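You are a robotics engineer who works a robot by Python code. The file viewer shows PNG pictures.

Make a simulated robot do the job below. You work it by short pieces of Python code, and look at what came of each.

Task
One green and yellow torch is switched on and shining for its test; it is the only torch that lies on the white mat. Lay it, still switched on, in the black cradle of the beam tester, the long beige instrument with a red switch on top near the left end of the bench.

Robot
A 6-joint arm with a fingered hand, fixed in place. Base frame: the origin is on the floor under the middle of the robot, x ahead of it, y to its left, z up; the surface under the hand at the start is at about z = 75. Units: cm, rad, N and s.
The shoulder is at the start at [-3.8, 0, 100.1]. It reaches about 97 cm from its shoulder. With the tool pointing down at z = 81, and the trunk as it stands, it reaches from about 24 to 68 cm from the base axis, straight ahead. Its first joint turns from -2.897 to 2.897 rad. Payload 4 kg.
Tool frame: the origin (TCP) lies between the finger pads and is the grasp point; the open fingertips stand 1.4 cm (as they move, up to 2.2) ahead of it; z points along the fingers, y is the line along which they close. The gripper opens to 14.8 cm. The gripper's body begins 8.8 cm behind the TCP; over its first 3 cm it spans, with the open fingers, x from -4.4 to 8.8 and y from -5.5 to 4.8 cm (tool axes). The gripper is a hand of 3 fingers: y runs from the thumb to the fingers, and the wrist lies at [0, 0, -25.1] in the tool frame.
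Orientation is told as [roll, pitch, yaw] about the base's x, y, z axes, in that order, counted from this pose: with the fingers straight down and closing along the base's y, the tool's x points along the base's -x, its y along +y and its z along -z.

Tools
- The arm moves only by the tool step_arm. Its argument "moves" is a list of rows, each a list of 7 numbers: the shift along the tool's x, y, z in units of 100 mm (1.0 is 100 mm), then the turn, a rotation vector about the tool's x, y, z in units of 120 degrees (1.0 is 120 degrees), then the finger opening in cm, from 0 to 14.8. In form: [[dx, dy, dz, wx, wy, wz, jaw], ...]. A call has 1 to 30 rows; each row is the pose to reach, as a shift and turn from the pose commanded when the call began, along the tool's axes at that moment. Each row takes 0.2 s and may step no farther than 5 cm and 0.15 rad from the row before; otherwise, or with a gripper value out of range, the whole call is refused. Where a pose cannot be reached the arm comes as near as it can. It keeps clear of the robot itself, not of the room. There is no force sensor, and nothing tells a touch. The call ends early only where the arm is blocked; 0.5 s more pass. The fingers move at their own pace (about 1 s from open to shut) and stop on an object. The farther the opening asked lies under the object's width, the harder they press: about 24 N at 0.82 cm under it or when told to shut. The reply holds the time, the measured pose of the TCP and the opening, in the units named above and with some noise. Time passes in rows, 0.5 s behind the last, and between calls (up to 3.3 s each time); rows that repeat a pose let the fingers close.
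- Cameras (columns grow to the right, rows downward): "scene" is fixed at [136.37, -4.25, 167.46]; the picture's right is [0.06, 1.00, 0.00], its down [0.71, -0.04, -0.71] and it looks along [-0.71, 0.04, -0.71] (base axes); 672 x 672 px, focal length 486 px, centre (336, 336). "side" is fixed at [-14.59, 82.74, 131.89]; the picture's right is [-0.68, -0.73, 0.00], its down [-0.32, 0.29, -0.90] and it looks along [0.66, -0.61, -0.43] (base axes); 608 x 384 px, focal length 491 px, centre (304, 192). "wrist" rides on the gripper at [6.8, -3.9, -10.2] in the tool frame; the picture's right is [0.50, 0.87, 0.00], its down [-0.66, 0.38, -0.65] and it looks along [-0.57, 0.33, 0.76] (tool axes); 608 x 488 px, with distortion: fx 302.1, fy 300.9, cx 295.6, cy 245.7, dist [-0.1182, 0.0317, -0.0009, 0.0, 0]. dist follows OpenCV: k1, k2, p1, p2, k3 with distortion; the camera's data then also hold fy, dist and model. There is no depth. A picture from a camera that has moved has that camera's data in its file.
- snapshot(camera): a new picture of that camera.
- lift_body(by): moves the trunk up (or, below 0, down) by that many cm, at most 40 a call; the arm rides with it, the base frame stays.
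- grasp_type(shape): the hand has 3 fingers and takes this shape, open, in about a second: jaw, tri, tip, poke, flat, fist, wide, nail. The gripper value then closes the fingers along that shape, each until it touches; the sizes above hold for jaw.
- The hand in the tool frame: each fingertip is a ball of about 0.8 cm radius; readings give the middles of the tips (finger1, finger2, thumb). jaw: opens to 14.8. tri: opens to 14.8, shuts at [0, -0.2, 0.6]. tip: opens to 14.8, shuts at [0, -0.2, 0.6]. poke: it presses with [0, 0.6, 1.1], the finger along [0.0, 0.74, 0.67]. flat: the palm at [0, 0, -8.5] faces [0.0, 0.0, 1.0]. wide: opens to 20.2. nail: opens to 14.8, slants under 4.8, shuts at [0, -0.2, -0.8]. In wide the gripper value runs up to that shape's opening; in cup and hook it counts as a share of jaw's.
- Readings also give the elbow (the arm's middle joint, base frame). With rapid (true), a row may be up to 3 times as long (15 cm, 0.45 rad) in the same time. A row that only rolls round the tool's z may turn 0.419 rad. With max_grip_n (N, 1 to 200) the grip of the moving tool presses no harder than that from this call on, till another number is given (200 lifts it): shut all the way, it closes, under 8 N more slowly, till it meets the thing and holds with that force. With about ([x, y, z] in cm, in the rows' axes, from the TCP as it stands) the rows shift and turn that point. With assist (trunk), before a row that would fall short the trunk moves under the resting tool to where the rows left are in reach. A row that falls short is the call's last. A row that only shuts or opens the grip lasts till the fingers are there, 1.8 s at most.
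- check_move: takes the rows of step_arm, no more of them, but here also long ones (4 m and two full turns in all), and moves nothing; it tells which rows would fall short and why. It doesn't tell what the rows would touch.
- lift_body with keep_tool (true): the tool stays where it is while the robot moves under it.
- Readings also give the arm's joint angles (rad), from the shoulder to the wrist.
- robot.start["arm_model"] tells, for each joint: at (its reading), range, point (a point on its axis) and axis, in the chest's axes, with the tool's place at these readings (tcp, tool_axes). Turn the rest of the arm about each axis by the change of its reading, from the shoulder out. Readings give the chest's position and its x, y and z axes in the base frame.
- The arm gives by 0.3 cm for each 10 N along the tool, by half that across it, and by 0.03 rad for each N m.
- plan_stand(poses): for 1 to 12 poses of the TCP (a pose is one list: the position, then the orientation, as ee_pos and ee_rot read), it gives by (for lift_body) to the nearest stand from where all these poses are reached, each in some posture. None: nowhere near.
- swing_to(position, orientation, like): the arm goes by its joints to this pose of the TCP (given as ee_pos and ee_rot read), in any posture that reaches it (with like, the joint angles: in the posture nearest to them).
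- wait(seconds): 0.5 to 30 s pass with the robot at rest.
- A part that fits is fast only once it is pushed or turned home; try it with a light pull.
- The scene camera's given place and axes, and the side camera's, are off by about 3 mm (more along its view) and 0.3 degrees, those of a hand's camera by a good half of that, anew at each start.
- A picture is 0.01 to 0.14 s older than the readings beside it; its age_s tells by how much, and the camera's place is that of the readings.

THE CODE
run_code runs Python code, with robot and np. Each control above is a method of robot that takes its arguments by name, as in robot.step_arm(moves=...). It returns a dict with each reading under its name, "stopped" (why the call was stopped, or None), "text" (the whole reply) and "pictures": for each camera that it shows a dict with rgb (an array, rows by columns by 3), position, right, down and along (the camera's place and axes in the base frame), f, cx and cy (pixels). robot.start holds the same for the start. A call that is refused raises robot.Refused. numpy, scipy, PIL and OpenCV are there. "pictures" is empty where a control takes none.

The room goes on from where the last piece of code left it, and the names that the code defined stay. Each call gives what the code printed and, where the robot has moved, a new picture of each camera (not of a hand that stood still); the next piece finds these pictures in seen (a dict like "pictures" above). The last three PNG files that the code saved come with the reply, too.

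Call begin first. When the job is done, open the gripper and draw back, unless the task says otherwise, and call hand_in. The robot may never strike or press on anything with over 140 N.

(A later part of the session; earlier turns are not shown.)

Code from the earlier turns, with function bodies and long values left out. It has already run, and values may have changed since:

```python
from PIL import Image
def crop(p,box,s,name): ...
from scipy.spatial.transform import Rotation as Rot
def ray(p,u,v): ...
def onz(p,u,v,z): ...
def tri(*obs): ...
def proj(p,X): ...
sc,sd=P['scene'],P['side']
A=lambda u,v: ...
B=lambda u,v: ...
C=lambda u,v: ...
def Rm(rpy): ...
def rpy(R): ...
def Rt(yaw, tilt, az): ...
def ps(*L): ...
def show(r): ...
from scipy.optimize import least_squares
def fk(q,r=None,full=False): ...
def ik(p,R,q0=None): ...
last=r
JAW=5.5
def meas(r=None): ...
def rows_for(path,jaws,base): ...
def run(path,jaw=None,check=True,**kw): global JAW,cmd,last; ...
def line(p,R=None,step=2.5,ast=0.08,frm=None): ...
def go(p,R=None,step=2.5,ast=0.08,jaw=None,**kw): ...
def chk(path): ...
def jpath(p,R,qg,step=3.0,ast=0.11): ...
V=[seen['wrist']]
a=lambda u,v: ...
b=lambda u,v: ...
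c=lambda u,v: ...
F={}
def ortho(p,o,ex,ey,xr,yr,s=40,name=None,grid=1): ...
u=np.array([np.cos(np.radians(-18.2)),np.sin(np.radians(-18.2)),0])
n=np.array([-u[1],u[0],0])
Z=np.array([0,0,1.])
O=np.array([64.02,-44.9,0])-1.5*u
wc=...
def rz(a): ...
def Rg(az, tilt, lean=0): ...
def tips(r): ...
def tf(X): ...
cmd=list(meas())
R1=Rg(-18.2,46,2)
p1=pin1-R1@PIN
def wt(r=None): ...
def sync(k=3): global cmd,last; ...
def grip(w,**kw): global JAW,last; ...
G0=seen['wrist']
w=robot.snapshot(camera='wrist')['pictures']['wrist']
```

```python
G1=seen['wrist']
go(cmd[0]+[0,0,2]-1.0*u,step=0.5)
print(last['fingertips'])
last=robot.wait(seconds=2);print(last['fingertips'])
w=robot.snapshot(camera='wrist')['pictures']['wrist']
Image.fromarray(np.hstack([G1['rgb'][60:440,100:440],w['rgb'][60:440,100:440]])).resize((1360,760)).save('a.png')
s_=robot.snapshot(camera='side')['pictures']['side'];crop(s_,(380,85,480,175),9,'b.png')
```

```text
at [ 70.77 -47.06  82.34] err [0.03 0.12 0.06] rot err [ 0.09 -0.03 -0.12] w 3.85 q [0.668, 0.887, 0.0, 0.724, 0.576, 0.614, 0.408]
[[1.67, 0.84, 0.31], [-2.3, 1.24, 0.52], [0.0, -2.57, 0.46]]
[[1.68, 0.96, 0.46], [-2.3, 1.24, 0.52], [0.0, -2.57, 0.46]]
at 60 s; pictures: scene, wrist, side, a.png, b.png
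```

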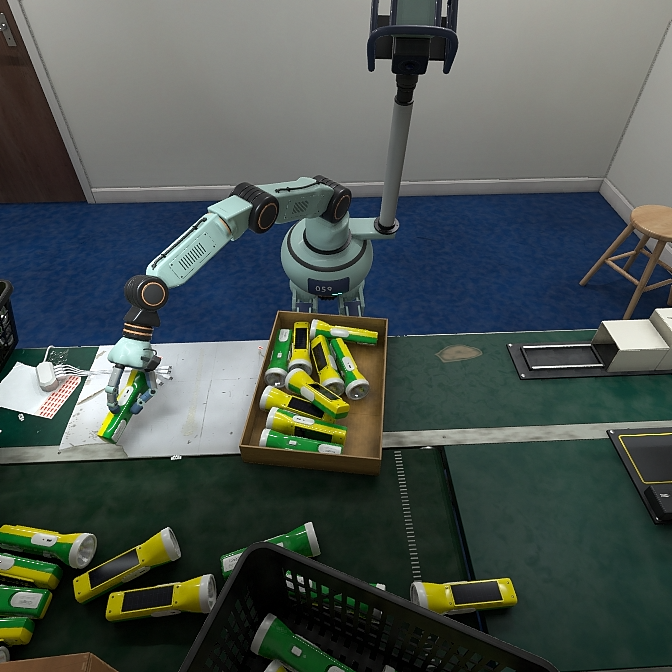

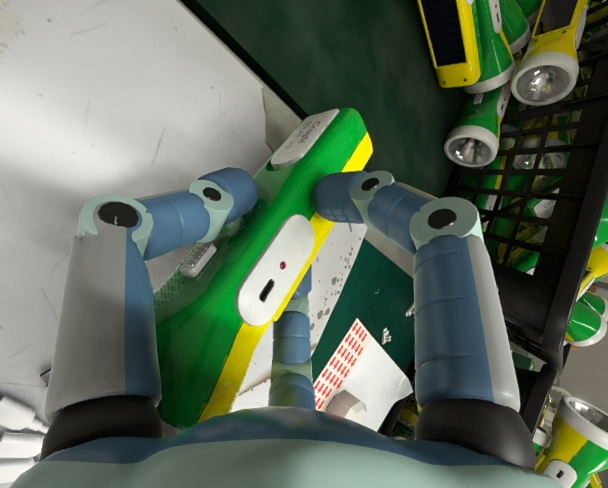

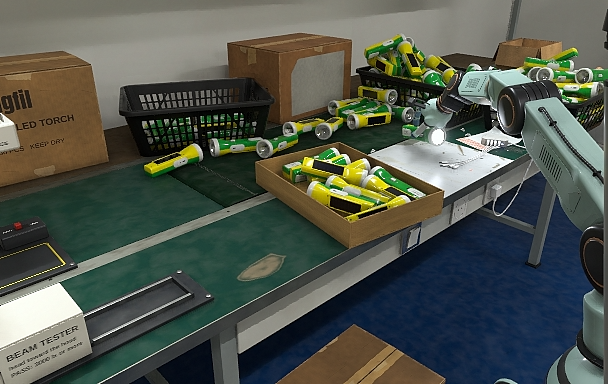

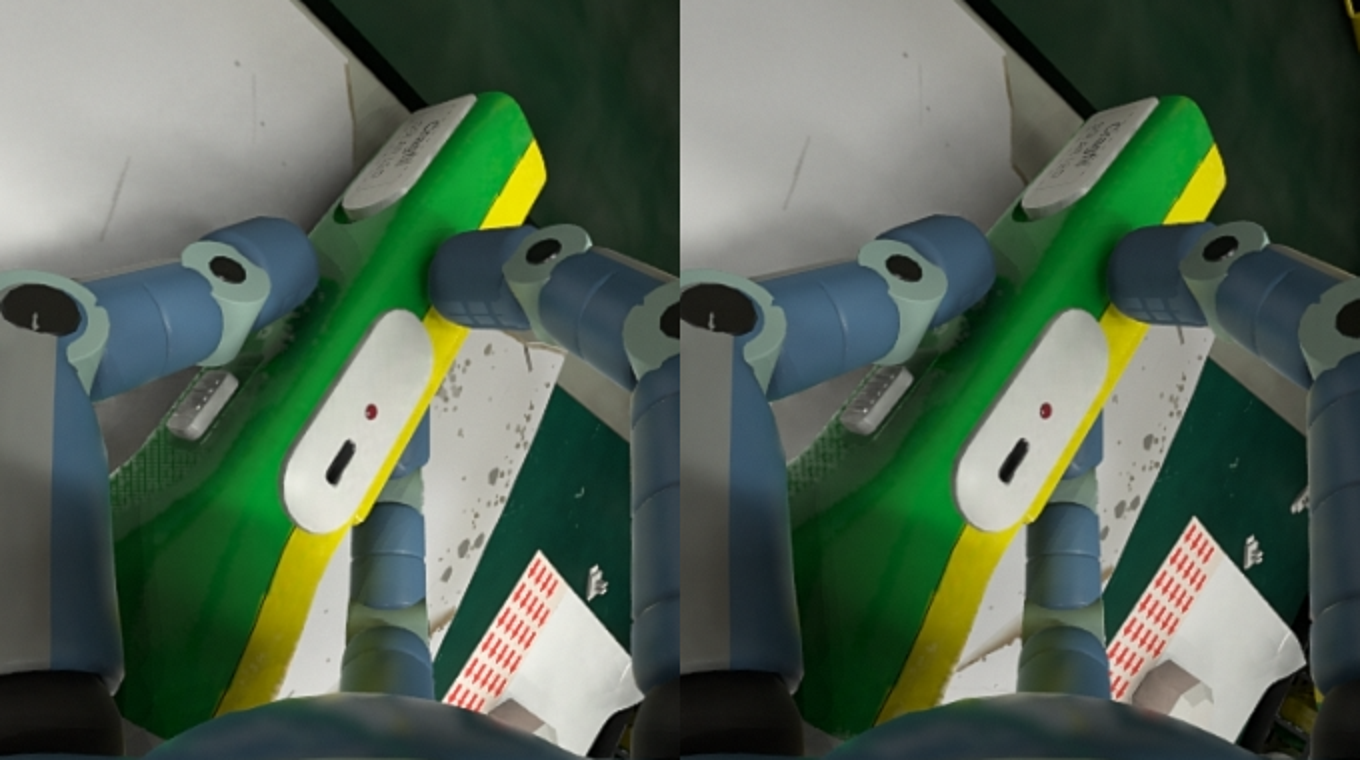

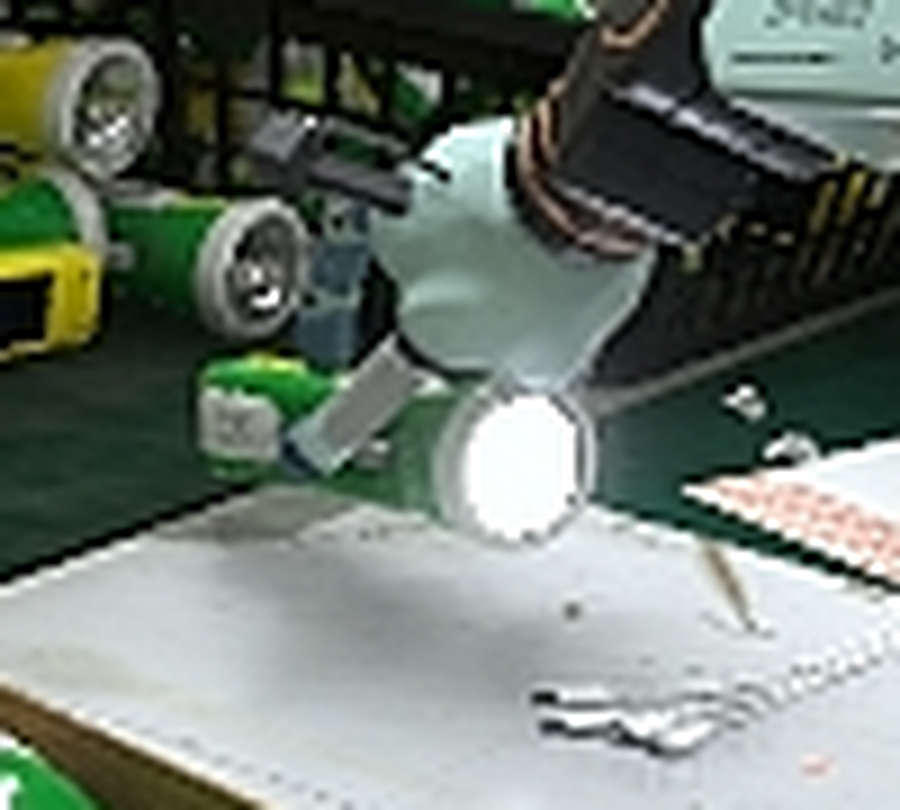

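```python
# torch frame: origin on axis at lens, x toward tail, y green side, z up
sl=np.radians(3.0); Tx=u*np.cos(sl)-Z*np.sin(sl); Tz=np.cross(Tx,n); TR0=np.c_[Tx,n,Tz]; Tp0=O+Z*77.92
M={k:TR0.T@(F[k][0]-Tp0) for k in ('led','usb','seam tail','seam head','switch')}
# add more points from the close view G0 (torch unmoved) and V1,V2
g0=lambda x,y:(G0,100+x/2-.5,60+y/2-.5)
b4=lambda x,y:(V[1],160+x/4-.5,70+y/4-.5)
c5=lambda x,y:(V[2],290+x/5-.5,90+y/5-.5)
for k,obs in {'led':[g0(355,423),b4(394,519),c5(489,607)],'usb':[g0(319,471),b4(368,581),c5(466,677)],'seam tail':[g0(569,140),b4(585,70),c5(645,103)],'switch':[g0(188,399),b4(240,567),c5(285,654)],'panel tail':[g0(510,90),b4(484,61),c5(531,86)],'solar head':[g0(342,525),b4(446,645),c5(520,746)]}.items():
    x,e=tri(*obs);M[k]=TR0.T@(x-Tp0);print(k,M[k],e)
def fit(obs,p0,Rr):
    def f(x):
        R=Rot.from_rotvec(x[3:]).as_matrix()@Rr
        return np.concatenate([proj(p,x[:3]+R@M[k])[0]-[uu,vv] for k,(p,uu,vv) in obs])
    s=least_squares(f,np.r_[p0,0,0,0]);print('res',s.fun);return s.x[:3],Rot.from_rotvec(s.x[3:]).as_matrix()@Rr
g=lambda x,y:(w,100+(x-680)/2-.5,60+y/2-.5)
Tp,TR=fit([('led',g(1046,410)),('usb',g(1014,461)),('seam tail',g(1215,143)),('switch',g(872,398)),('panel tail',g(1157,98)),('solar head',g(1034,522))],Tp0+[0,0,4],TR0)
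print(Tp,TR,Rot.from_matrix(TR0.T@TR).as_rotvec()*57.3)
p,R=meas();Hp,HR=R.T@(Tp-p),R.T@TR
print('tips in torch',(wt()-Tp)@TR)
```

```text
led [ 7.62 -0.07  2.02] [0.1  0.03 0.08]
usb [ 6.45 -0.08  2.02] [0.1  0.04 0.09]
seam tail [16.95 -0.06  2.01] [0.07 0.03 0.05]
switch [ 6.12  1.85 -0.18] [0.07 0.03 0.06]
panel tail [16.62  1.65  1.15] [0.12 0.06 0.06]
solar head [ 6.06 -1.88  1.45] [0.11 0.04 0.09]
res [-0.08  0.32  0.23 -0.38 -0.22 -0.57 -0.04 -0.    0.28  0.45 -0.17  0.16]
[ 61.74 -43.84  82.83] [[ 0.92  0.33  0.2 ]
 [-0.32  0.94 -0.05]
 [-0.2  -0.01  0.98]] [-0.66  8.79 -1.08]
tips in torch [[10.9  -0.    2.87]
 [ 9.22 -2.31  0.09]
 [ 9.16  2.14  0.1 ]]
at 60 s; pictures: none, as the robot has not moved
```

```python
S=robot.start['pictures']['scene']
print('box rim',tri((S,388,319),(sd,351,223)),tri((S,381,458),(sd,256,163)),tri((S,277,311),(sd,443,191)))
print('bench edge',onz(S,450,333,75),'strip',onz(S,480,428,75))
def TRof(az,slope=3.0):
    uu=np.array([np.cos(np.radians(az)),np.sin(np.radians(az)),0]);nn=np.array([-uu[1],uu[0],0]);s=np.radians(slope)
    x=uu*np.cos(s)-Z*np.sin(s);return np.c_[x,nn,np.cross(x,nn)]
def toolfor(c,TRw,s=9.2):
    Tpw=np.array(c,float)-TRw[:,0]*s;R=TRw@HR.T;return Tpw-R@Hp,R
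way=[([65,-43,88],-20,9),([60,-33,95],-24,9),([60,-15,96],-32,9),([60,5,96],-42,9),([58,22,95],-55,7),([57,27,88],-60,4),([57,27,77.45],-60,3)]
q=last['joint angles'];WP=[]
for c_,az,s_ in way:
    p,R=toolfor(c_,TRof(az,s_));q,e=ik(p,R,q);WP.append((p,R));J=fk(q,full=True)[2]
    print(p,q,round(e,2),'wrist',J[5],'elbow',J[3])
```

```text
box rim (array([45.1 , 14.35, 81.5 ]), array([0.14, 0.14])) (array([85.57,  7.83, 81.28]), array([0.18, 0.18])) (array([ 40.83, -14.15,  81.49]), array([0.29, 0.29]))
bench edge [44.81 31.87 75.  ] strip [75.4  31.84 75.  ]
[ 65.46 -43.23  89.42] [0.69 0.56 0.   1.18 0.79 0.49 0.19] 0.0 wrist [ 47.76 -36.71 105.93] elbow [ 22.19 -14.69 114.3 ]
[ 60.44 -33.26  96.42] [0.58 0.21 0.   1.54 0.55 0.38 0.5 ] 0.0 wrist [ 43.24 -25.53 112.93] elbow [ 15.68  -6.43 122.14]
[ 60.4  -15.32  97.42] [ 0.13  0.04  0.    1.72 -0.73  0.46  2.02] 0.0 wrist [ 44.45  -5.26 113.93] elbow [ 11.67  -0.73 124.62]
[60.34  4.62 97.42] [-0.4   0.17  0.    1.54 -1.03  1.03  2.61] 0.0 wrist [ 46.37  17.29 113.93] elbow [ 15.5    3.88 122.63]
[58.22 21.59 96.43] [-0.72  0.53  0.    1.06 -1.04  1.55  2.83] 0.0 wrist [ 47.13  37.55 112.27] elbow [ 21.16  14.63 115.27]
[57.14 26.64 89.46] [-0.78  0.73  0.    0.93 -1.06  1.65  2.97] 0.0 wrist [ 47.09  44.19 104.26] elbow [ 23.02  19.66 109.48]
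[57.13 26.66 78.91] [-0.76  0.84  0.    1.03 -1.08  1.53  3.15] 0.0 wrist [46.95 44.44 93.36] elbow [ 24.54  20.96 105.82]
at 60 s; pictures: none, as the robot has not moved
```

```python
way=[([65,-43,88],-19,9),([60,-33,95],-19,12),([60,-15,96],-19,15),([60,5,96],-27,15),([58,22,95],-38,9),([57,27,88],-42,4),([57,27,77.45],-42,3)]
q=last['joint angles'];WP=[]
for c_,az,s_ in way:
    p,R=toolfor(c_,TRof(az,s_));q,e=ik(p,R,q);WP.append((p,R));J=fk(q,full=True)[2]
    print(p,q,round(e,2),'wrist',J[5],'elbow',J[3])
def relA(P,L,roll=120):
    # tool axes in the torch frame: fingers lean toward the head by P, toward the green side by L; one finger alone on the green side
    Rb=np.c_[[1,0,0],[0,-1,0],[0,0,-1.]]
    return Rot.from_rotvec([np.radians(L),0,0]).as_matrix()@Rot.from_rotvec([0,np.radians(P),0]).as_matrix()@Rb@rz(-roll)
for P_,L_,s_ in ((25,10,11.5),(22,12,11.5),(20,14,11.5),(22,10,12.5),(20,10,13)):
    Rr=relA(P_,L_);tp=tips(2.85)@Rr.T;off=np.array([s_,0,0])-np.array([tp[:,0].mean(),(tp[:,1].max()+tp[:,1].min())/2,(tp[:,2].max()+tp[:,2].min())/2])
    print(P_,L_,s_,'tips',(tp+off).ravel(),'cam',Rr@wc['position']+off)
    for nm,Tpw,TRw in (('mid',np.array([57,27,77.45])-9.2*TRof(-42)[:,0],TRof(-42)),('cradle',np.array([56.3,66.1,78.9]),TRof(-90))):
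        print('   ',nm,*ik(Tpw+TRw@off,TRw@Rr,[-.5,.8,0,.9,0,1,1]))
```

```text
[ 65.46 -43.22  89.42] [0.69 0.56 0.   1.18 0.81 0.5  0.16] 0.0 wrist [ 47.65 -37.02 105.93] elbow [ 22.17 -14.86 114.22]
[ 60.53 -33.24  96.39] [0.61 0.24 0.   1.47 0.61 0.51 0.38] 0.0 wrist [ 43.56 -27.33 113.86] elbow [ 16.22  -7.31 121.65]
[ 60.6  -15.27  97.36] [ 0.24  0.05  0.    1.66 -0.06  0.46  1.19] 0.0 wrist [ 44.52  -9.66 115.75] elbow [ 11.91  -1.38 124.51]
[60.56  4.65 97.36] [-0.3   0.09  0.    1.6  -0.82  0.8   2.23] 0.0 wrist [ 45.42  12.45 115.75] elbow [ 13.24   2.1  123.9 ]
[58.37 21.64 96.42] [-0.71  0.35  0.    1.34 -1.06  1.26  2.72] 0.0 wrist [ 43.55  33.31 112.93] elbow [ 17.99  10.69 119.55]
[57.25 26.7  89.46] [-0.79  0.53  0.    1.31 -1.16  1.34  2.96] 0.0 wrist [ 42.26  40.29 104.26] elbow [ 20.2   15.84 115.4 ]
[57.23 26.72 78.91] [-0.77  0.67  0.    1.4  -1.25  1.24  3.17] 0.0 wrist [42.05 40.48 93.36] elbow [ 22.54  18.11 111.46]
25 10 11.5 tips [11.5   2.2   0.74 13.74 -1.83 -1.03  9.26 -2.2   1.03] cam [ 9.92  1.07 13.39]
    mid [-0.22  0.79  0.    0.83  0.44  1.46  0.3 ] 1.2244232475045198e-10
    cradle [-0.71  0.85  0.    0.77  0.16  0.9   1.6 ] 5.272370149460513e-14
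22 12 11.5 tips [11.5   2.19  0.89 13.79 -1.8  -0.9   9.21 -2.19  0.9 ] cam [ 9.26  0.64 13.39]
    mid [-0.23  0.73  0.    0.95  0.43  1.35  0.28] 4.6428703589664266e-14
    cradle [-0.73  0.86  0.    0.76  0.06  0.91  1.67] 3.602006345363584e-11
20 14 11.5 tips [11.5   2.18  0.93 13.82 -1.77 -0.93  9.18 -2.18  0.71] cam [ 8.83  0.22 13.29]
    mid [-0.23  0.68  0.    1.03  0.43  1.27  0.25] 2.8221954672940326e-11
    cradle [-0.75  0.85  0.    0.77 -0.01  0.9   1.72] 3.539316811945851e-10
22 10 12.5 tips [12.5   2.19  0.74 14.79 -1.86 -0.91 10.21 -2.19  0.91] cam [10.26  1.08 13.29]
    mid [-0.22  0.78  0.    0.84  0.4   1.43  0.31] 4.118953788236652e-12
    cradle [-0.71  0.85  0.    0.76  0.1   0.94  1.64] 2.149154419664436e-12
20 10 13 tips [13.    2.18  0.74 15.32 -1.89 -0.83 10.68 -2.18  0.83] cam [10.33  1.09 13.21]
    mid [-0.23  0.76  0.    0.86  0.38  1.4   0.32] 9.926970644108002e-14
    cradle [-0.72  0.86  0.    0.74  0.06  0.98  1.67] 1.7469416818976115e-10
at 60 s; pictures: none, as the robot has not moved
```

```python
def graspA(P_,L_,s_,roll=120):
    Rr=relA(P_,L_,roll);tp=tips(2.85)@Rr.T
    return np.array([s_,0,0])-np.array([tp[:,0].mean(),(tp[:,1].max()+tp[:,1].min())/2,(tp[:,2].max()+tp[:,2].min())/2]),Rr
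off,Rr=graspA(22,12,11.5)
for c_ in ([55,24],[57,27],[55,27],[60,24],[56,-28],[60,-28]):
    for az in ((-75,-60,-20,0,10,20,80,100) if c_[1]>0 else (-110,-90,-75,-60,30,60,75)):
        TRw=TRof(az);cc=np.array([*c_,77.45]);p,R=toolfor(cc,TRw)
        rel=az-np.degrees(np.arctan2(c_[1],c_[0]));sg=np.sign(rel)
        q1,e1=ik(p,R,[0,.7,0,1.3,sg*1.0,1.2,1.1-sg*1.5])
        q2,e2=ik(cc-9.2*TRw[:,0]+TRw@off,TRw@Rr,[-.2,.8,0,.9,0,1,0])
        print(c_,az,q1,round(e1,1),q2,round(e2,1))
```

```text
[55, 24] -75 [-0.72  0.89  0.    0.92 -0.97  1.71  3.23] 0.0 [-0.19  0.41  0.    1.54  0.55  0.86  0.59] 0.0
[55, 24] -60 [-0.75  0.74  0.    1.25 -1.09  1.47  3.24] 0.0 [-0.18  0.51  0.    1.36  0.51  1.06  0.4 ] 0.0
[55, 24] -20 [-0.71  0.43  0.    1.85 -1.61  0.91  3.3 ] 0.0 [-0.22  0.83  0.    0.73  0.35  1.61 -0.02] 0.0
[55, 24] 0 [-0.6   0.33  0.    2.04 -2.07  0.64  3.44] 0.0 [-0.27  1.09  0.    0.21  0.26  1.95 -0.22] 0.7
[55, 24] 10 [-0.53  0.29  0.    2.09 -2.4   0.53  3.59] 0.0 [-0.3   1.09  0.    0.21  0.2   1.96 -0.37] 1.6
[55, 24] 20 [-0.44  0.27  0.    2.11 -2.84  0.44  3.85] 0.0 [-0.33  1.09  0.    0.21  0.13  1.97 -0.53] 2.4
[55, 24] 80 [-0.08  0.47  0.    1.67  1.25  0.96 -1.18] 0.0 [-0.54  1.11  0.    0.21 -0.35  1.98 -1.49] 1.8
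[55, 24] 100 [-0.07  0.62  0.    1.35  1.    1.28 -1.14] 0.0 [-0.59  1.03  0.    0.4  -0.46  1.87 -1.76] 0.0
[57, 27] -75 [-0.73  1.07  0.    0.56 -1.    1.82  3.08] 0.0 [-0.24  0.48  0.    1.42  0.51  0.88  0.67] 0.0
[57, 27] -60 [-0.76  0.84  0.    1.03 -1.08  1.53  3.15] 0.0 [-0.22  0.58  0.    1.23  0.48  1.09  0.48] 0.0
[57, 27] -20 [-0.73  0.5   0.    1.72 -1.55  0.92  3.22] 0.0 [-0.26  1.09  0.    0.21  0.36  1.85  0.11] 0.1
[57, 27] 0 [-0.63  0.39  0.    1.92 -1.97  0.64  3.34] 0.0 [-0.3   1.09  0.    0.21  0.27  1.87 -0.19] 2.5
[57, 27] 10 [-0.56  0.35  0.    1.98 -2.27  0.51  3.48] 0.0 [-0.33  1.09  0.    0.21  0.21  1.89 -0.34] 3.5
[57, 27] 20 [-0.49  0.33  0.    2.01 -2.7   0.4   3.74] 0.0 [-0.36  1.08  0.    0.21  0.14  1.9  -0.5 ] 4.3
[57, 27] 80 [-0.13  0.52  0.    1.57  1.23  0.94 -1.1 ] 0.0 [-0.57  1.11  0.    0.21 -0.35  1.91 -1.47] 3.9
[57, 27] 100 [-0.12  0.69  0.    1.23  0.99  1.27 -1.06] 0.0 [-0.62  1.12  0.    0.21 -0.48  1.9  -1.78] 2.0
[55, 27] -75 [-0.75  0.98  0.    0.75 -0.97  1.78  3.18] 0.0 [-0.25  0.43  0.    1.51  0.52  0.84  0.66] 0.0
[55, 27] -60 [-0.78  0.8   0.    1.13 -1.07  1.52  3.21] 0.0 [-0.23  0.52  0.    1.34  0.5   1.04  0.46] 0.0
[55, 27] -20 [-0.75  0.48  0.    1.78 -1.56  0.94  3.26] 0.0 [-0.27  0.87  0.    0.66  0.35  1.63  0.04] 0.0
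[55, 27] 0 [-0.66  0.36  0.    1.98 -1.98  0.67  3.38] 0.0 [-0.31  1.09  0.    0.21  0.27  1.92 -0.18] 1.3
[55, 27] 10 [-0.59  0.32  0.    2.04 -2.28  0.54  3.51] 0.0 [-0.34  1.09  0.    0.21  0.21  1.93 -0.33] 2.2
[55, 27] 20 [-0.51  0.3   0.    2.07 -2.69  0.44  3.74] 0.0 [-0.37  1.09  0.    0.21  0.14  1.94 -0.49] 3.0
[55, 27] 80 [-0.14  0.48  0.    1.66  1.27  0.92 -1.15] 0.0 [-0.58  1.11  0.    0.21 -0.34  1.96 -1.46] 2.8
[55, 27] 100 [-0.12  0.63  0.    1.34  1.01  1.24 -1.11] 0.0 [-0.63  1.12  0.    0.21 -0.47  1.94 -1.77] 0.9
[60, 24] -75 [-0.67  1.1   0.    0.48 -1.02  1.8   3.01] 0.0 [-0.18  0.54  0.    1.3   0.51  0.96  0.64] 0.0
[60, 24] -60 [-0.69  0.85  0.    1.01 -1.09  1.48  3.1 ] 0.0 [-0.16  0.65  0.    1.09  0.48  1.18  0.46] 0.0
[60, 24] -20 [-0.64  0.5   0.    1.7  -1.58  0.86  3.19] 0.0 [-0.2   1.09  0.    0.21  0.37  1.81  0.06] 1.5
[60, 24] 0 [-0.54  0.39  0.    1.88 -2.03  0.57  3.34] 0.0 [-0.25  1.08  0.    0.21  0.27  1.84 -0.24] 3.9
[60, 24] 10 [-0.47  0.36  0.    1.93 -2.38  0.44  3.53] 0.0 [-0.28  1.08  0.    0.21  0.2   1.85 -0.4 ] 4.8
[60, 24] 20 [-0.4   0.34  0.    1.95 -2.86  0.35  3.85] 0.1 [-0.31  1.08  0.    0.21  0.13  1.86 -0.55] 5.5
[60, 24] 80 [-0.08  0.58  0.    1.45  1.18  1.01 -1.05] 0.0 [-0.51  1.1   0.    0.21 -0.36  1.87 -1.53] 4.7
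[60, 24] 100 [-0.07  0.77  0.    1.07  0.96  1.36 -1.02] 0.0 [-0.56  1.11  0.    0.21 -0.49  1.85 -1.84] 2.6
[56, -28] -110 [ 0.14  0.76  0.    1.07 -0.91  1.43  3.11] 0.0 [0.71 0.61 0.   1.26 0.71 1.15 0.35] 0.0
[56, -28] -90 [ 0.14  0.58  0.    1.46 -1.11  1.08  3.13] 0.0 [0.7  0.77 0.   0.94 0.62 1.42 0.16] 0.0
[56, -28] -75 [ 0.17  0.47  0.    1.68 -1.33  0.84  3.18] 0.0 [0.68 0.94 0.   0.6  0.57 1.66 0.05] 0.0
[56, -28] -60 [ 0.23  0.38  0.    1.85 -1.66  0.61  3.31] 0.0 [ 0.65  1.13  0.    0.21  0.52  1.88 -0.07] 1.1
[56, -28] 30 [ 0.78  0.57  0.    1.59  1.39  1.08 -1.16] 0.0 [ 0.37  1.09  0.    0.21 -0.15  1.92 -1.5 ] 3.5
[56, -28] 60 [ 0.78  0.84  0.    1.04  1.07  1.54 -1.12] 0.0 [ 0.29  1.09  0.    0.21 -0.33  1.89 -1.96] 0.4
[56, -28] 75 [ 0.75  1.06  0.    0.58  0.99  1.82 -1.06] 0.0 [ 0.26  0.83  0.    0.75 -0.37  1.55 -2.08] 0.0
[60, -28] -110 [ 0.14  0.92  0.    0.75 -0.89  1.54  2.99] 0.0 [0.67 0.71 0.   1.07 0.68 1.2  0.45] 0.0
[60, -28] -90 [ 0.13  0.67  0.    1.25 -1.06  1.14  3.03] 0.0 [0.66 0.92 0.   0.64 0.61 1.53 0.28] 0.0
[60, -28] -75 [ 0.15  0.55  0.    1.51 -1.26  0.87  3.08] 0.0 [0.65 1.13 0.   0.21 0.59 1.77 0.19] 1.2
[60, -28] -60 [ 0.21  0.46  0.    1.7  -1.54  0.62  3.17] 0.0 [ 0.62  1.12  0.    0.21  0.53  1.79 -0.04] 3.2
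[60, -28] 30 [ 0.73  0.63  0.    1.46  1.37  1.05 -1.06] 0.0 [ 0.35  1.08  0.    0.21 -0.14  1.83 -1.48] 6.0
[60, -28] 60 [ 0.74  0.95  0.    0.81  1.08  1.56 -0.99] 0.0 [ 0.27  1.09  0.    0.21 -0.33  1.8  -1.94] 2.9
[60, -28] 75 [ 0.72  1.23  0.    0.21  1.05  1.86 -0.87] 1.2 [ 0.25  1.09  0.    0.21 -0.39  1.78 -2.17] 0.8
at 60 s; pictures: none, as the robot has not moved
```

```python
way=[([65,-43,88],-19,9),([59,-33,94],-10,10),([58,-18,95],25,10),([56,2,95],62,10),([54,20,94],97,9),([54.5,26.5,86],114,4),([54.5,26.5,77.45],114,3)]
q=last['joint angles'];WP=[]
for c_,az,s_ in way:
    p,R=toolfor(c_,TRof(az,s_));q,e=ik(p,R,q);WP.append((p,R));J=fk(q,full=True)[2]
    print(p,q,round(e,2),'wrist',J[5],'elbow',J[3])
TRw=TRof(114);cc=np.array([54.5,26.5,77.45])
print('2nd',ik(cc-9.2*TRw[:,0]+TRw@off,TRw@Rr,[-.6,.8,0,.9,-.4,1.5,-2]))
print(chk(WP))
```

```text
[ 65.46 -43.22  89.42] [0.69 0.56 0.   1.18 0.81 0.5  0.16] 0.0 wrist [ 47.65 -37.02 105.93] elbow [ 22.17 -14.86 114.22]
[ 59.52 -33.15  95.41] [ 0.68  0.24  0.    1.53  0.95  0.58 -0.07] 0.0 wrist [ 41.24 -29.86 112.24] elbow [ 15.84  -8.08 121.69]
[ 58.51 -17.83  96.41] [ 0.6   0.18  0.    1.59  1.07  0.96 -0.53] 0.0 wrist [ 41.65 -25.61 113.24] elbow [ 14.63  -5.92 122.79]
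[56.3   2.45 96.41] [ 0.31  0.17  0.    1.55  0.98  1.21 -0.74] 0.0 wrist [ 47.52 -13.92 113.24] elbow [ 15.79  -3.19 122.56]
[53.99 20.51 95.42] [-0.04  0.36  0.    1.27  0.85  1.44 -0.83] 0.0 wrist [ 56.23   1.78 111.92] elbow [ 22.09   0.55 118.4 ]
[54.4  26.87 87.46] [-0.14  0.65  0.    1.03  0.86  1.57 -0.98] 0.0 wrist [ 62.56   8.36 102.26] elbow [ 29.08   3.53 110.3 ]
[54.41 26.85 78.91] [-0.13  0.75  0.    1.09  0.88  1.48 -1.12] 0.0 wrist [62.68  8.11 93.36] elbow [ 31.01   3.64 107.01]
2nd (array([-0.66,  0.9 ,  0.  ,  0.68, -0.52,  1.69, -1.86]), np.float64(1.581861791275781e-11))
every row is in reach
fingertips at the last pose, as now bent (base frame): [[53.5, 28.1, 80.2], [56.3, 27.4, 77.5], [52.3, 25.6, 77.5]]
at 60 s; pictures: scene, wrist, side
```

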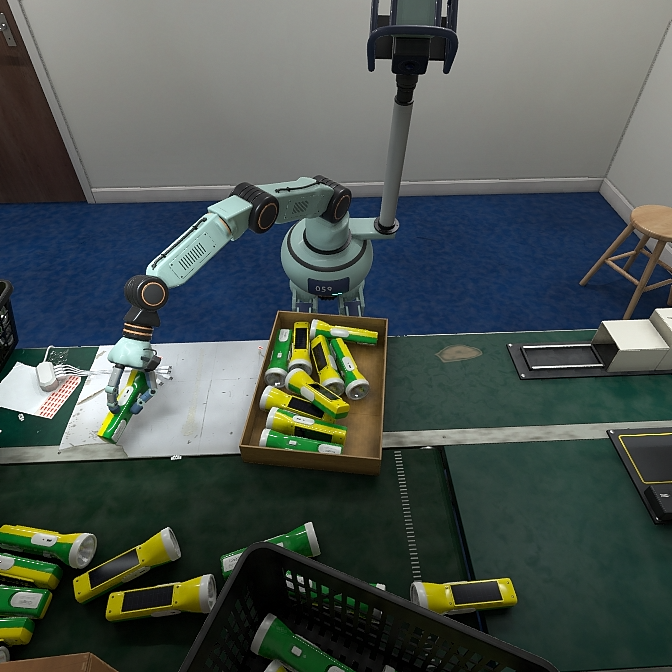

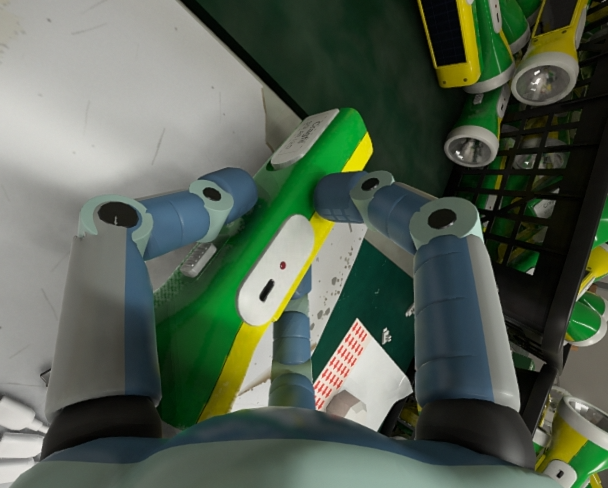

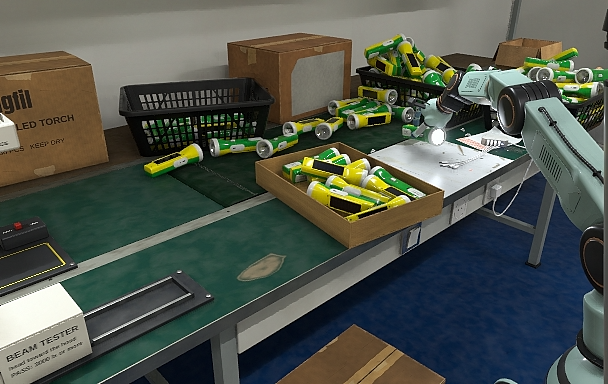

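```python
def through(W,step=1.5,ast=0.06):
    path=[];f=cmd
    for p,R in W:
        path+=line(p,R,step,ast,frm=f);f=(p,R)
    return path
run(through(WP[:2],1.2))
print(last['fingertips'])
```

```text
at [ 59.55 -33.09  95.44] err [0.03 0.06 0.03] rot err [-0.14  0.01  0.21] w 3.83 q [0.682, 0.244, 0.0, 1.522, 0.942, 0.585, -0.065]
[[1.72, 1.04, 0.48], [-2.3, 1.24, 0.52], [0.0, -2.57, 0.46]]
at 64 s; pictures: scene, wrist, side
```

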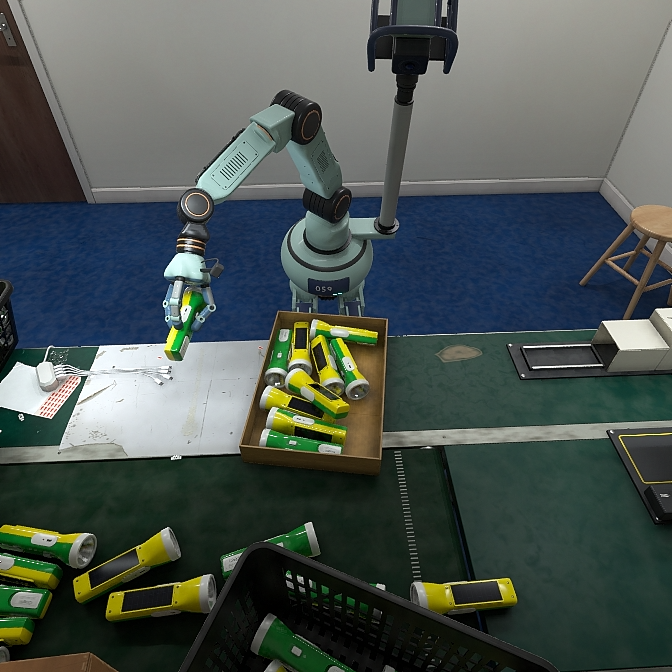

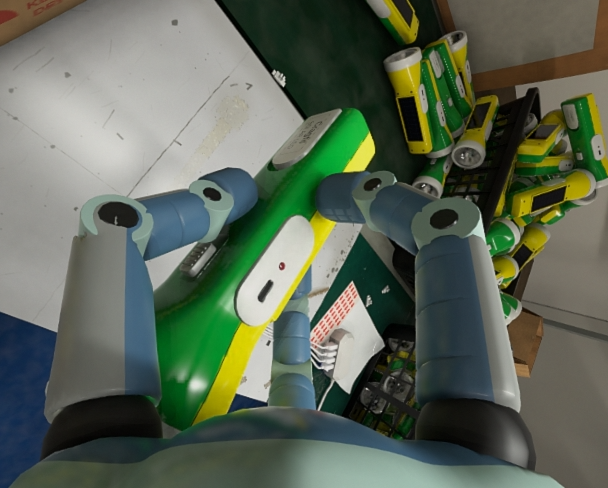

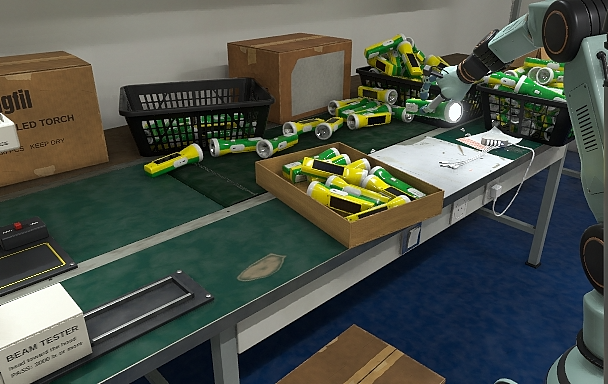

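```python
run(through(WP[2:6],1.6,0.06))
print(last['fingertips'])
w=robot.snapshot(camera='wrist')['pictures']['wrist']
crop(w,(100,60,440,440),3,'a.png')
```

```text
at [54.12 26.82 87.7 ] err [-0.28 -0.05  0.24] rot err [-0.23 -0.21  0.01] w 3.82 q [-0.14, 0.639, 0.0, 1.044, 0.852, 1.569, -0.986]
[[1.81, 0.99, 0.43], [-2.3, 1.24, 0.52], [0.0, -2.57, 0.46]]
at 74 s; pictures: scene, wrist, side, a.png
```

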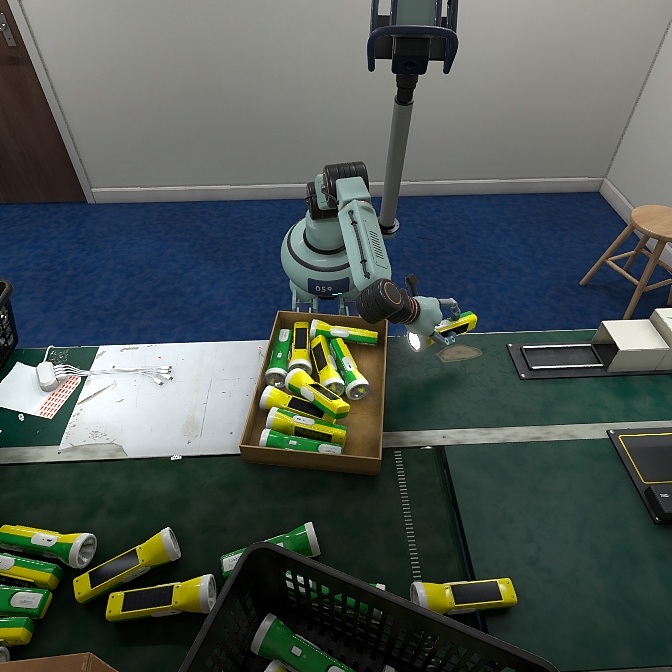

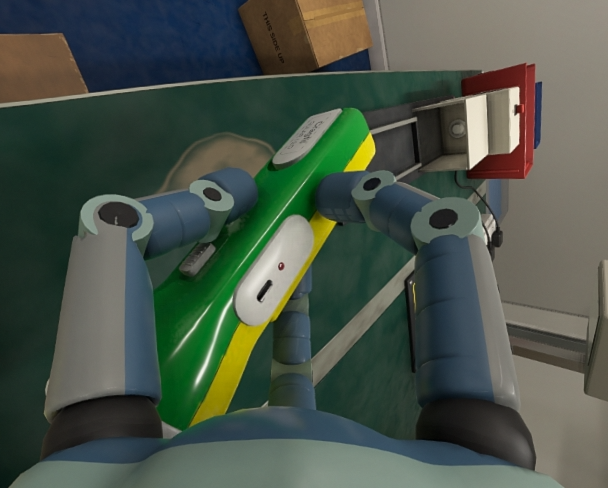

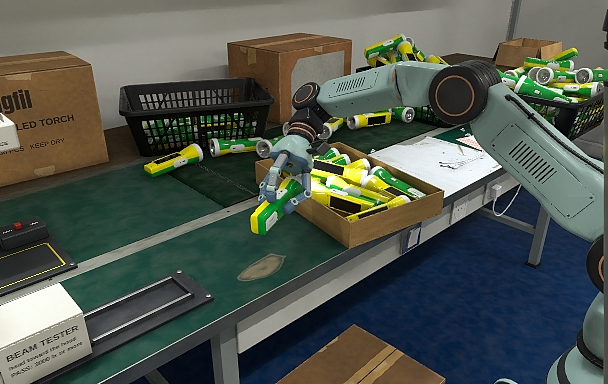

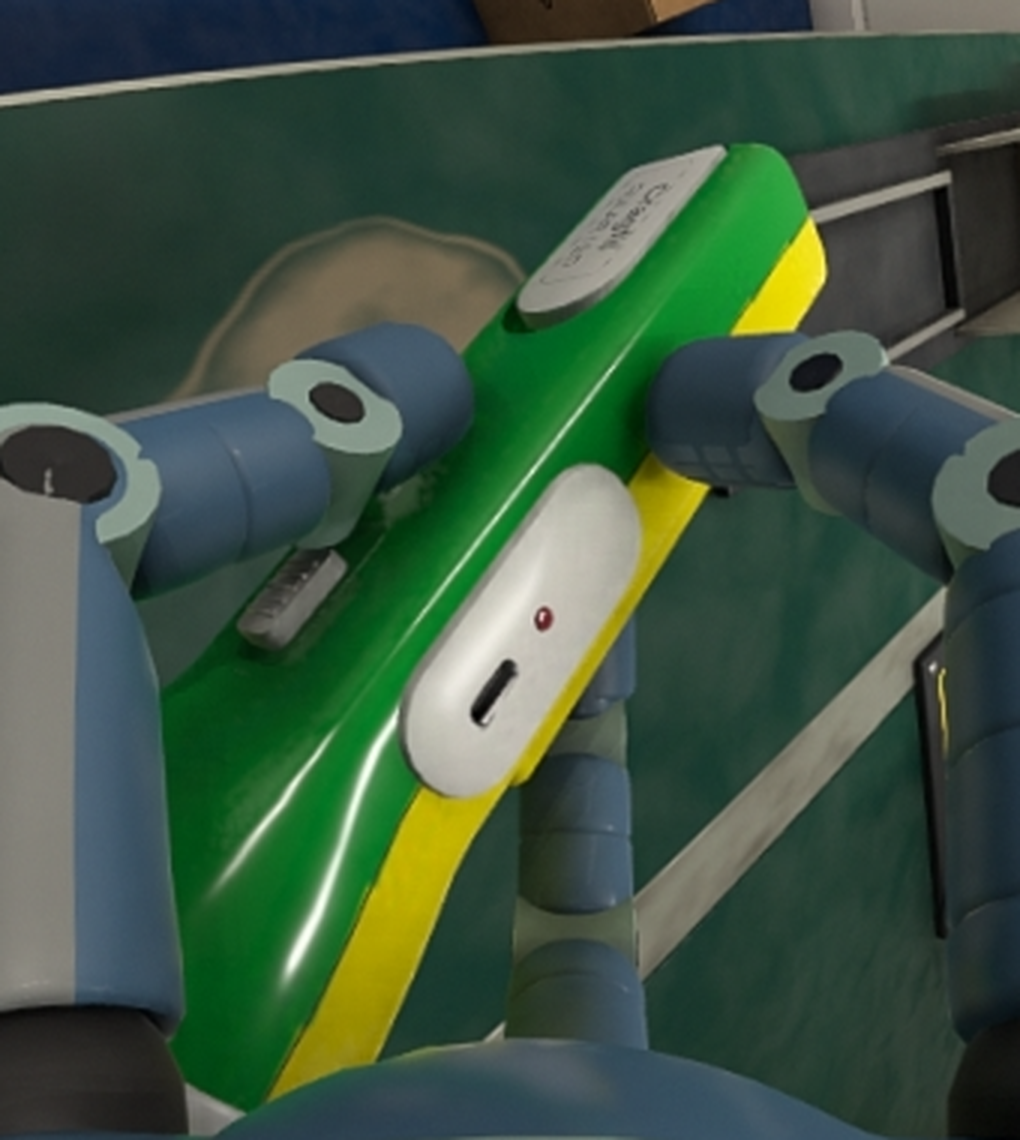

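```python
g=lambda x,y:(w,100+x/3-.5,60+y/3-.5)
p,R=meas()
Tp,TR=fit([('led',g(543,618)),('usb',g(494,693)),('seam tail',g(809,217)),('switch',g(282,595)),('panel tail',g(725,148)),('solar head',g(524,782))],p+R@Hp,R@HR)
print(Tp,TR,Rot.from_matrix((R@HR).T@TR).as_rotvec()*57.3)
Hp,HR=R.T@(Tp-p),R.T@TR
sync(1)
pd,Rd=toolfor([54.3,26.5,77.45],TRof(114,3.3))
go(pd+[0,0,1.5],Rd,step=1.0)
s_=robot.snapshot(camera='side')['pictures']['side'];crop(s_,(220,150,380,290),6,'a.png')
s_=robot.snapshot(camera='scene')['pictures']['scene'];crop(s_,(340,290,500,410),6,'b.png')
```

```text
res [ 0.06  0.14  0.06 -0.29  0.08 -0.6   0.54 -0.25 -0.22  0.31 -0.58  0.67]
[57.96 17.92 86.57] [[-0.4  -0.92 -0.02]
 [ 0.91 -0.4   0.05]
 [-0.05  0.01  1.  ]] [ 0.44 -1.34 -0.28]
sync [54.15 26.81 87.69] [0. 0. 0.] [ 0.23 -0.23 -0.06]
at [54.14 27.03 80.24] err [-0.    0.03 -0.31] rot err [ 0.29 -0.03  0.11] w 3.82 q [-0.14, 0.717, 0.0, 1.108, 0.855, 1.475, -1.107]
at 76 s; pictures: scene, wrist, side, a.png, b.png
```

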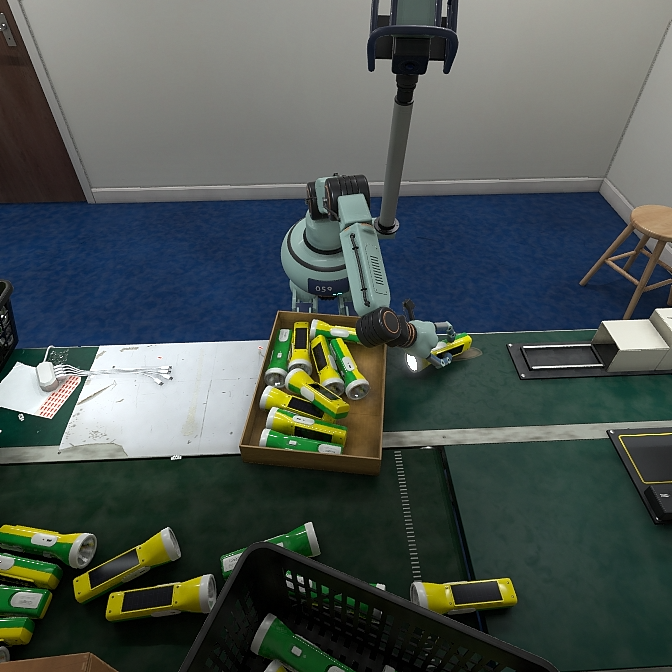

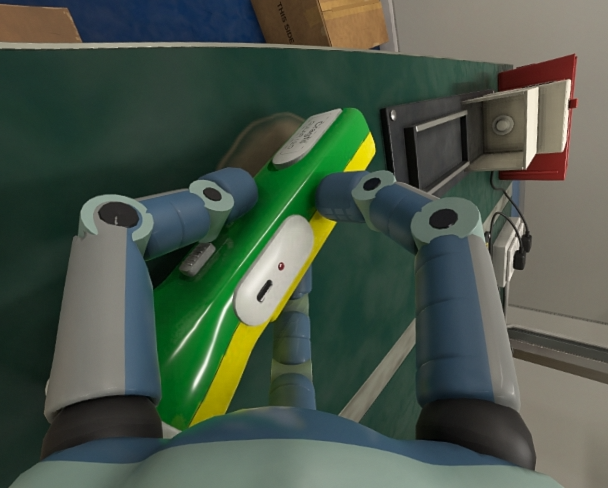

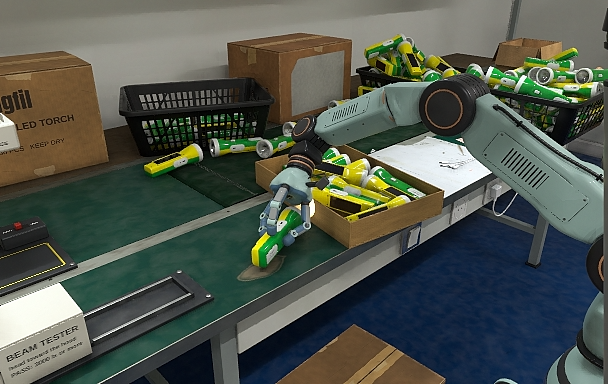

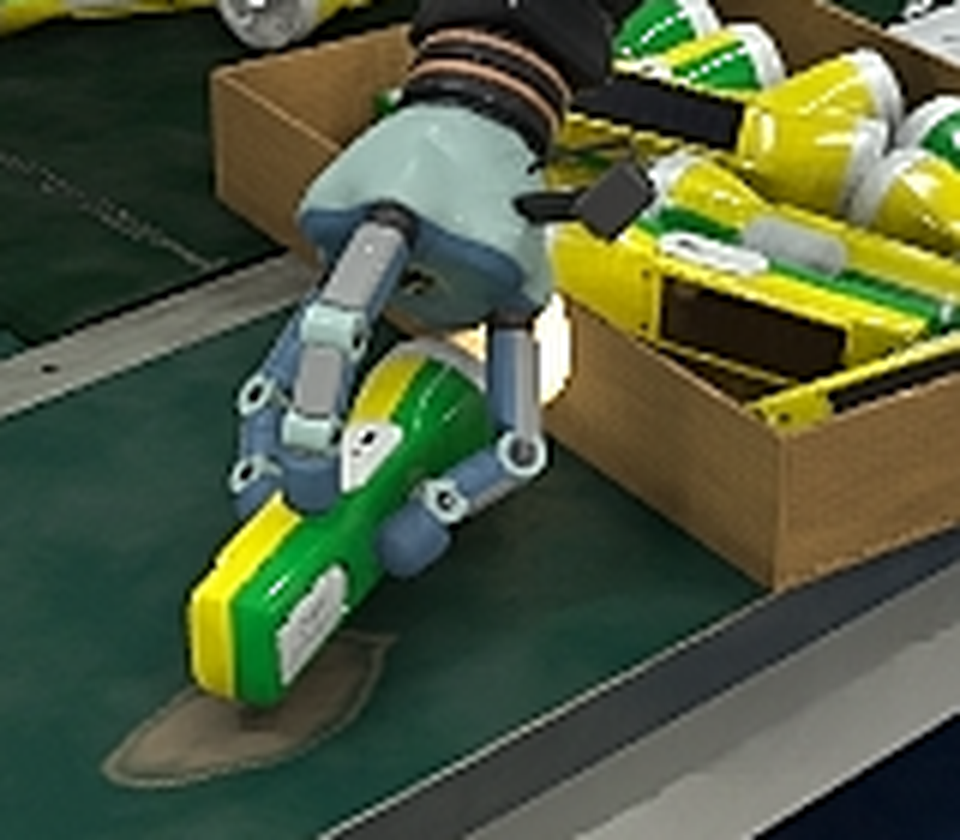

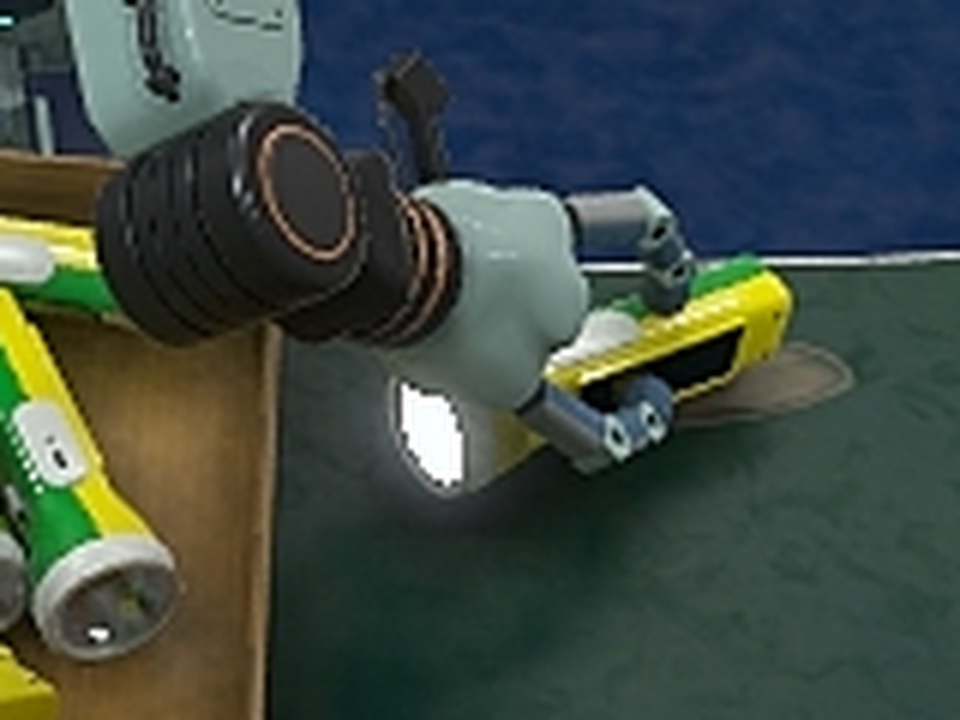

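```python
sync(1);print(pd)
go(pd+[0,0,0.0],Rd,step=0.3)
print(last['fingertips'])
w2=robot.snapshot(camera='wrist')['pictures']['wrist']
Image.fromarray(np.hstack([w['rgb'][60:440,100:440],w2['rgb'][60:440,100:440]])).resize((1360,760)).save('a.png')
s_=robot.snapshot(camera='side')['pictures']['side'];crop(s_,(220,150,380,290),6,'b.png')
```

```text
sync [54.14 27.03 80.25] [0. 0. 0.] [-0.    0.24 -0.11]
[54.14 27.   79.05]
at [54.12 27.09 79.1 ] err [-0.02  0.09  0.05] rot err [0.25 0.11 0.13] w 3.82 q [-0.141, 0.733, 0.0, 1.112, 0.857, 1.463, -1.119]
[[1.81, 0.99, 0.43], [-2.3, 1.24, 0.52], [0.0, -2.57, 0.46]]
at 78 s; pictures: scene, wrist, side, a.png, b.png
```

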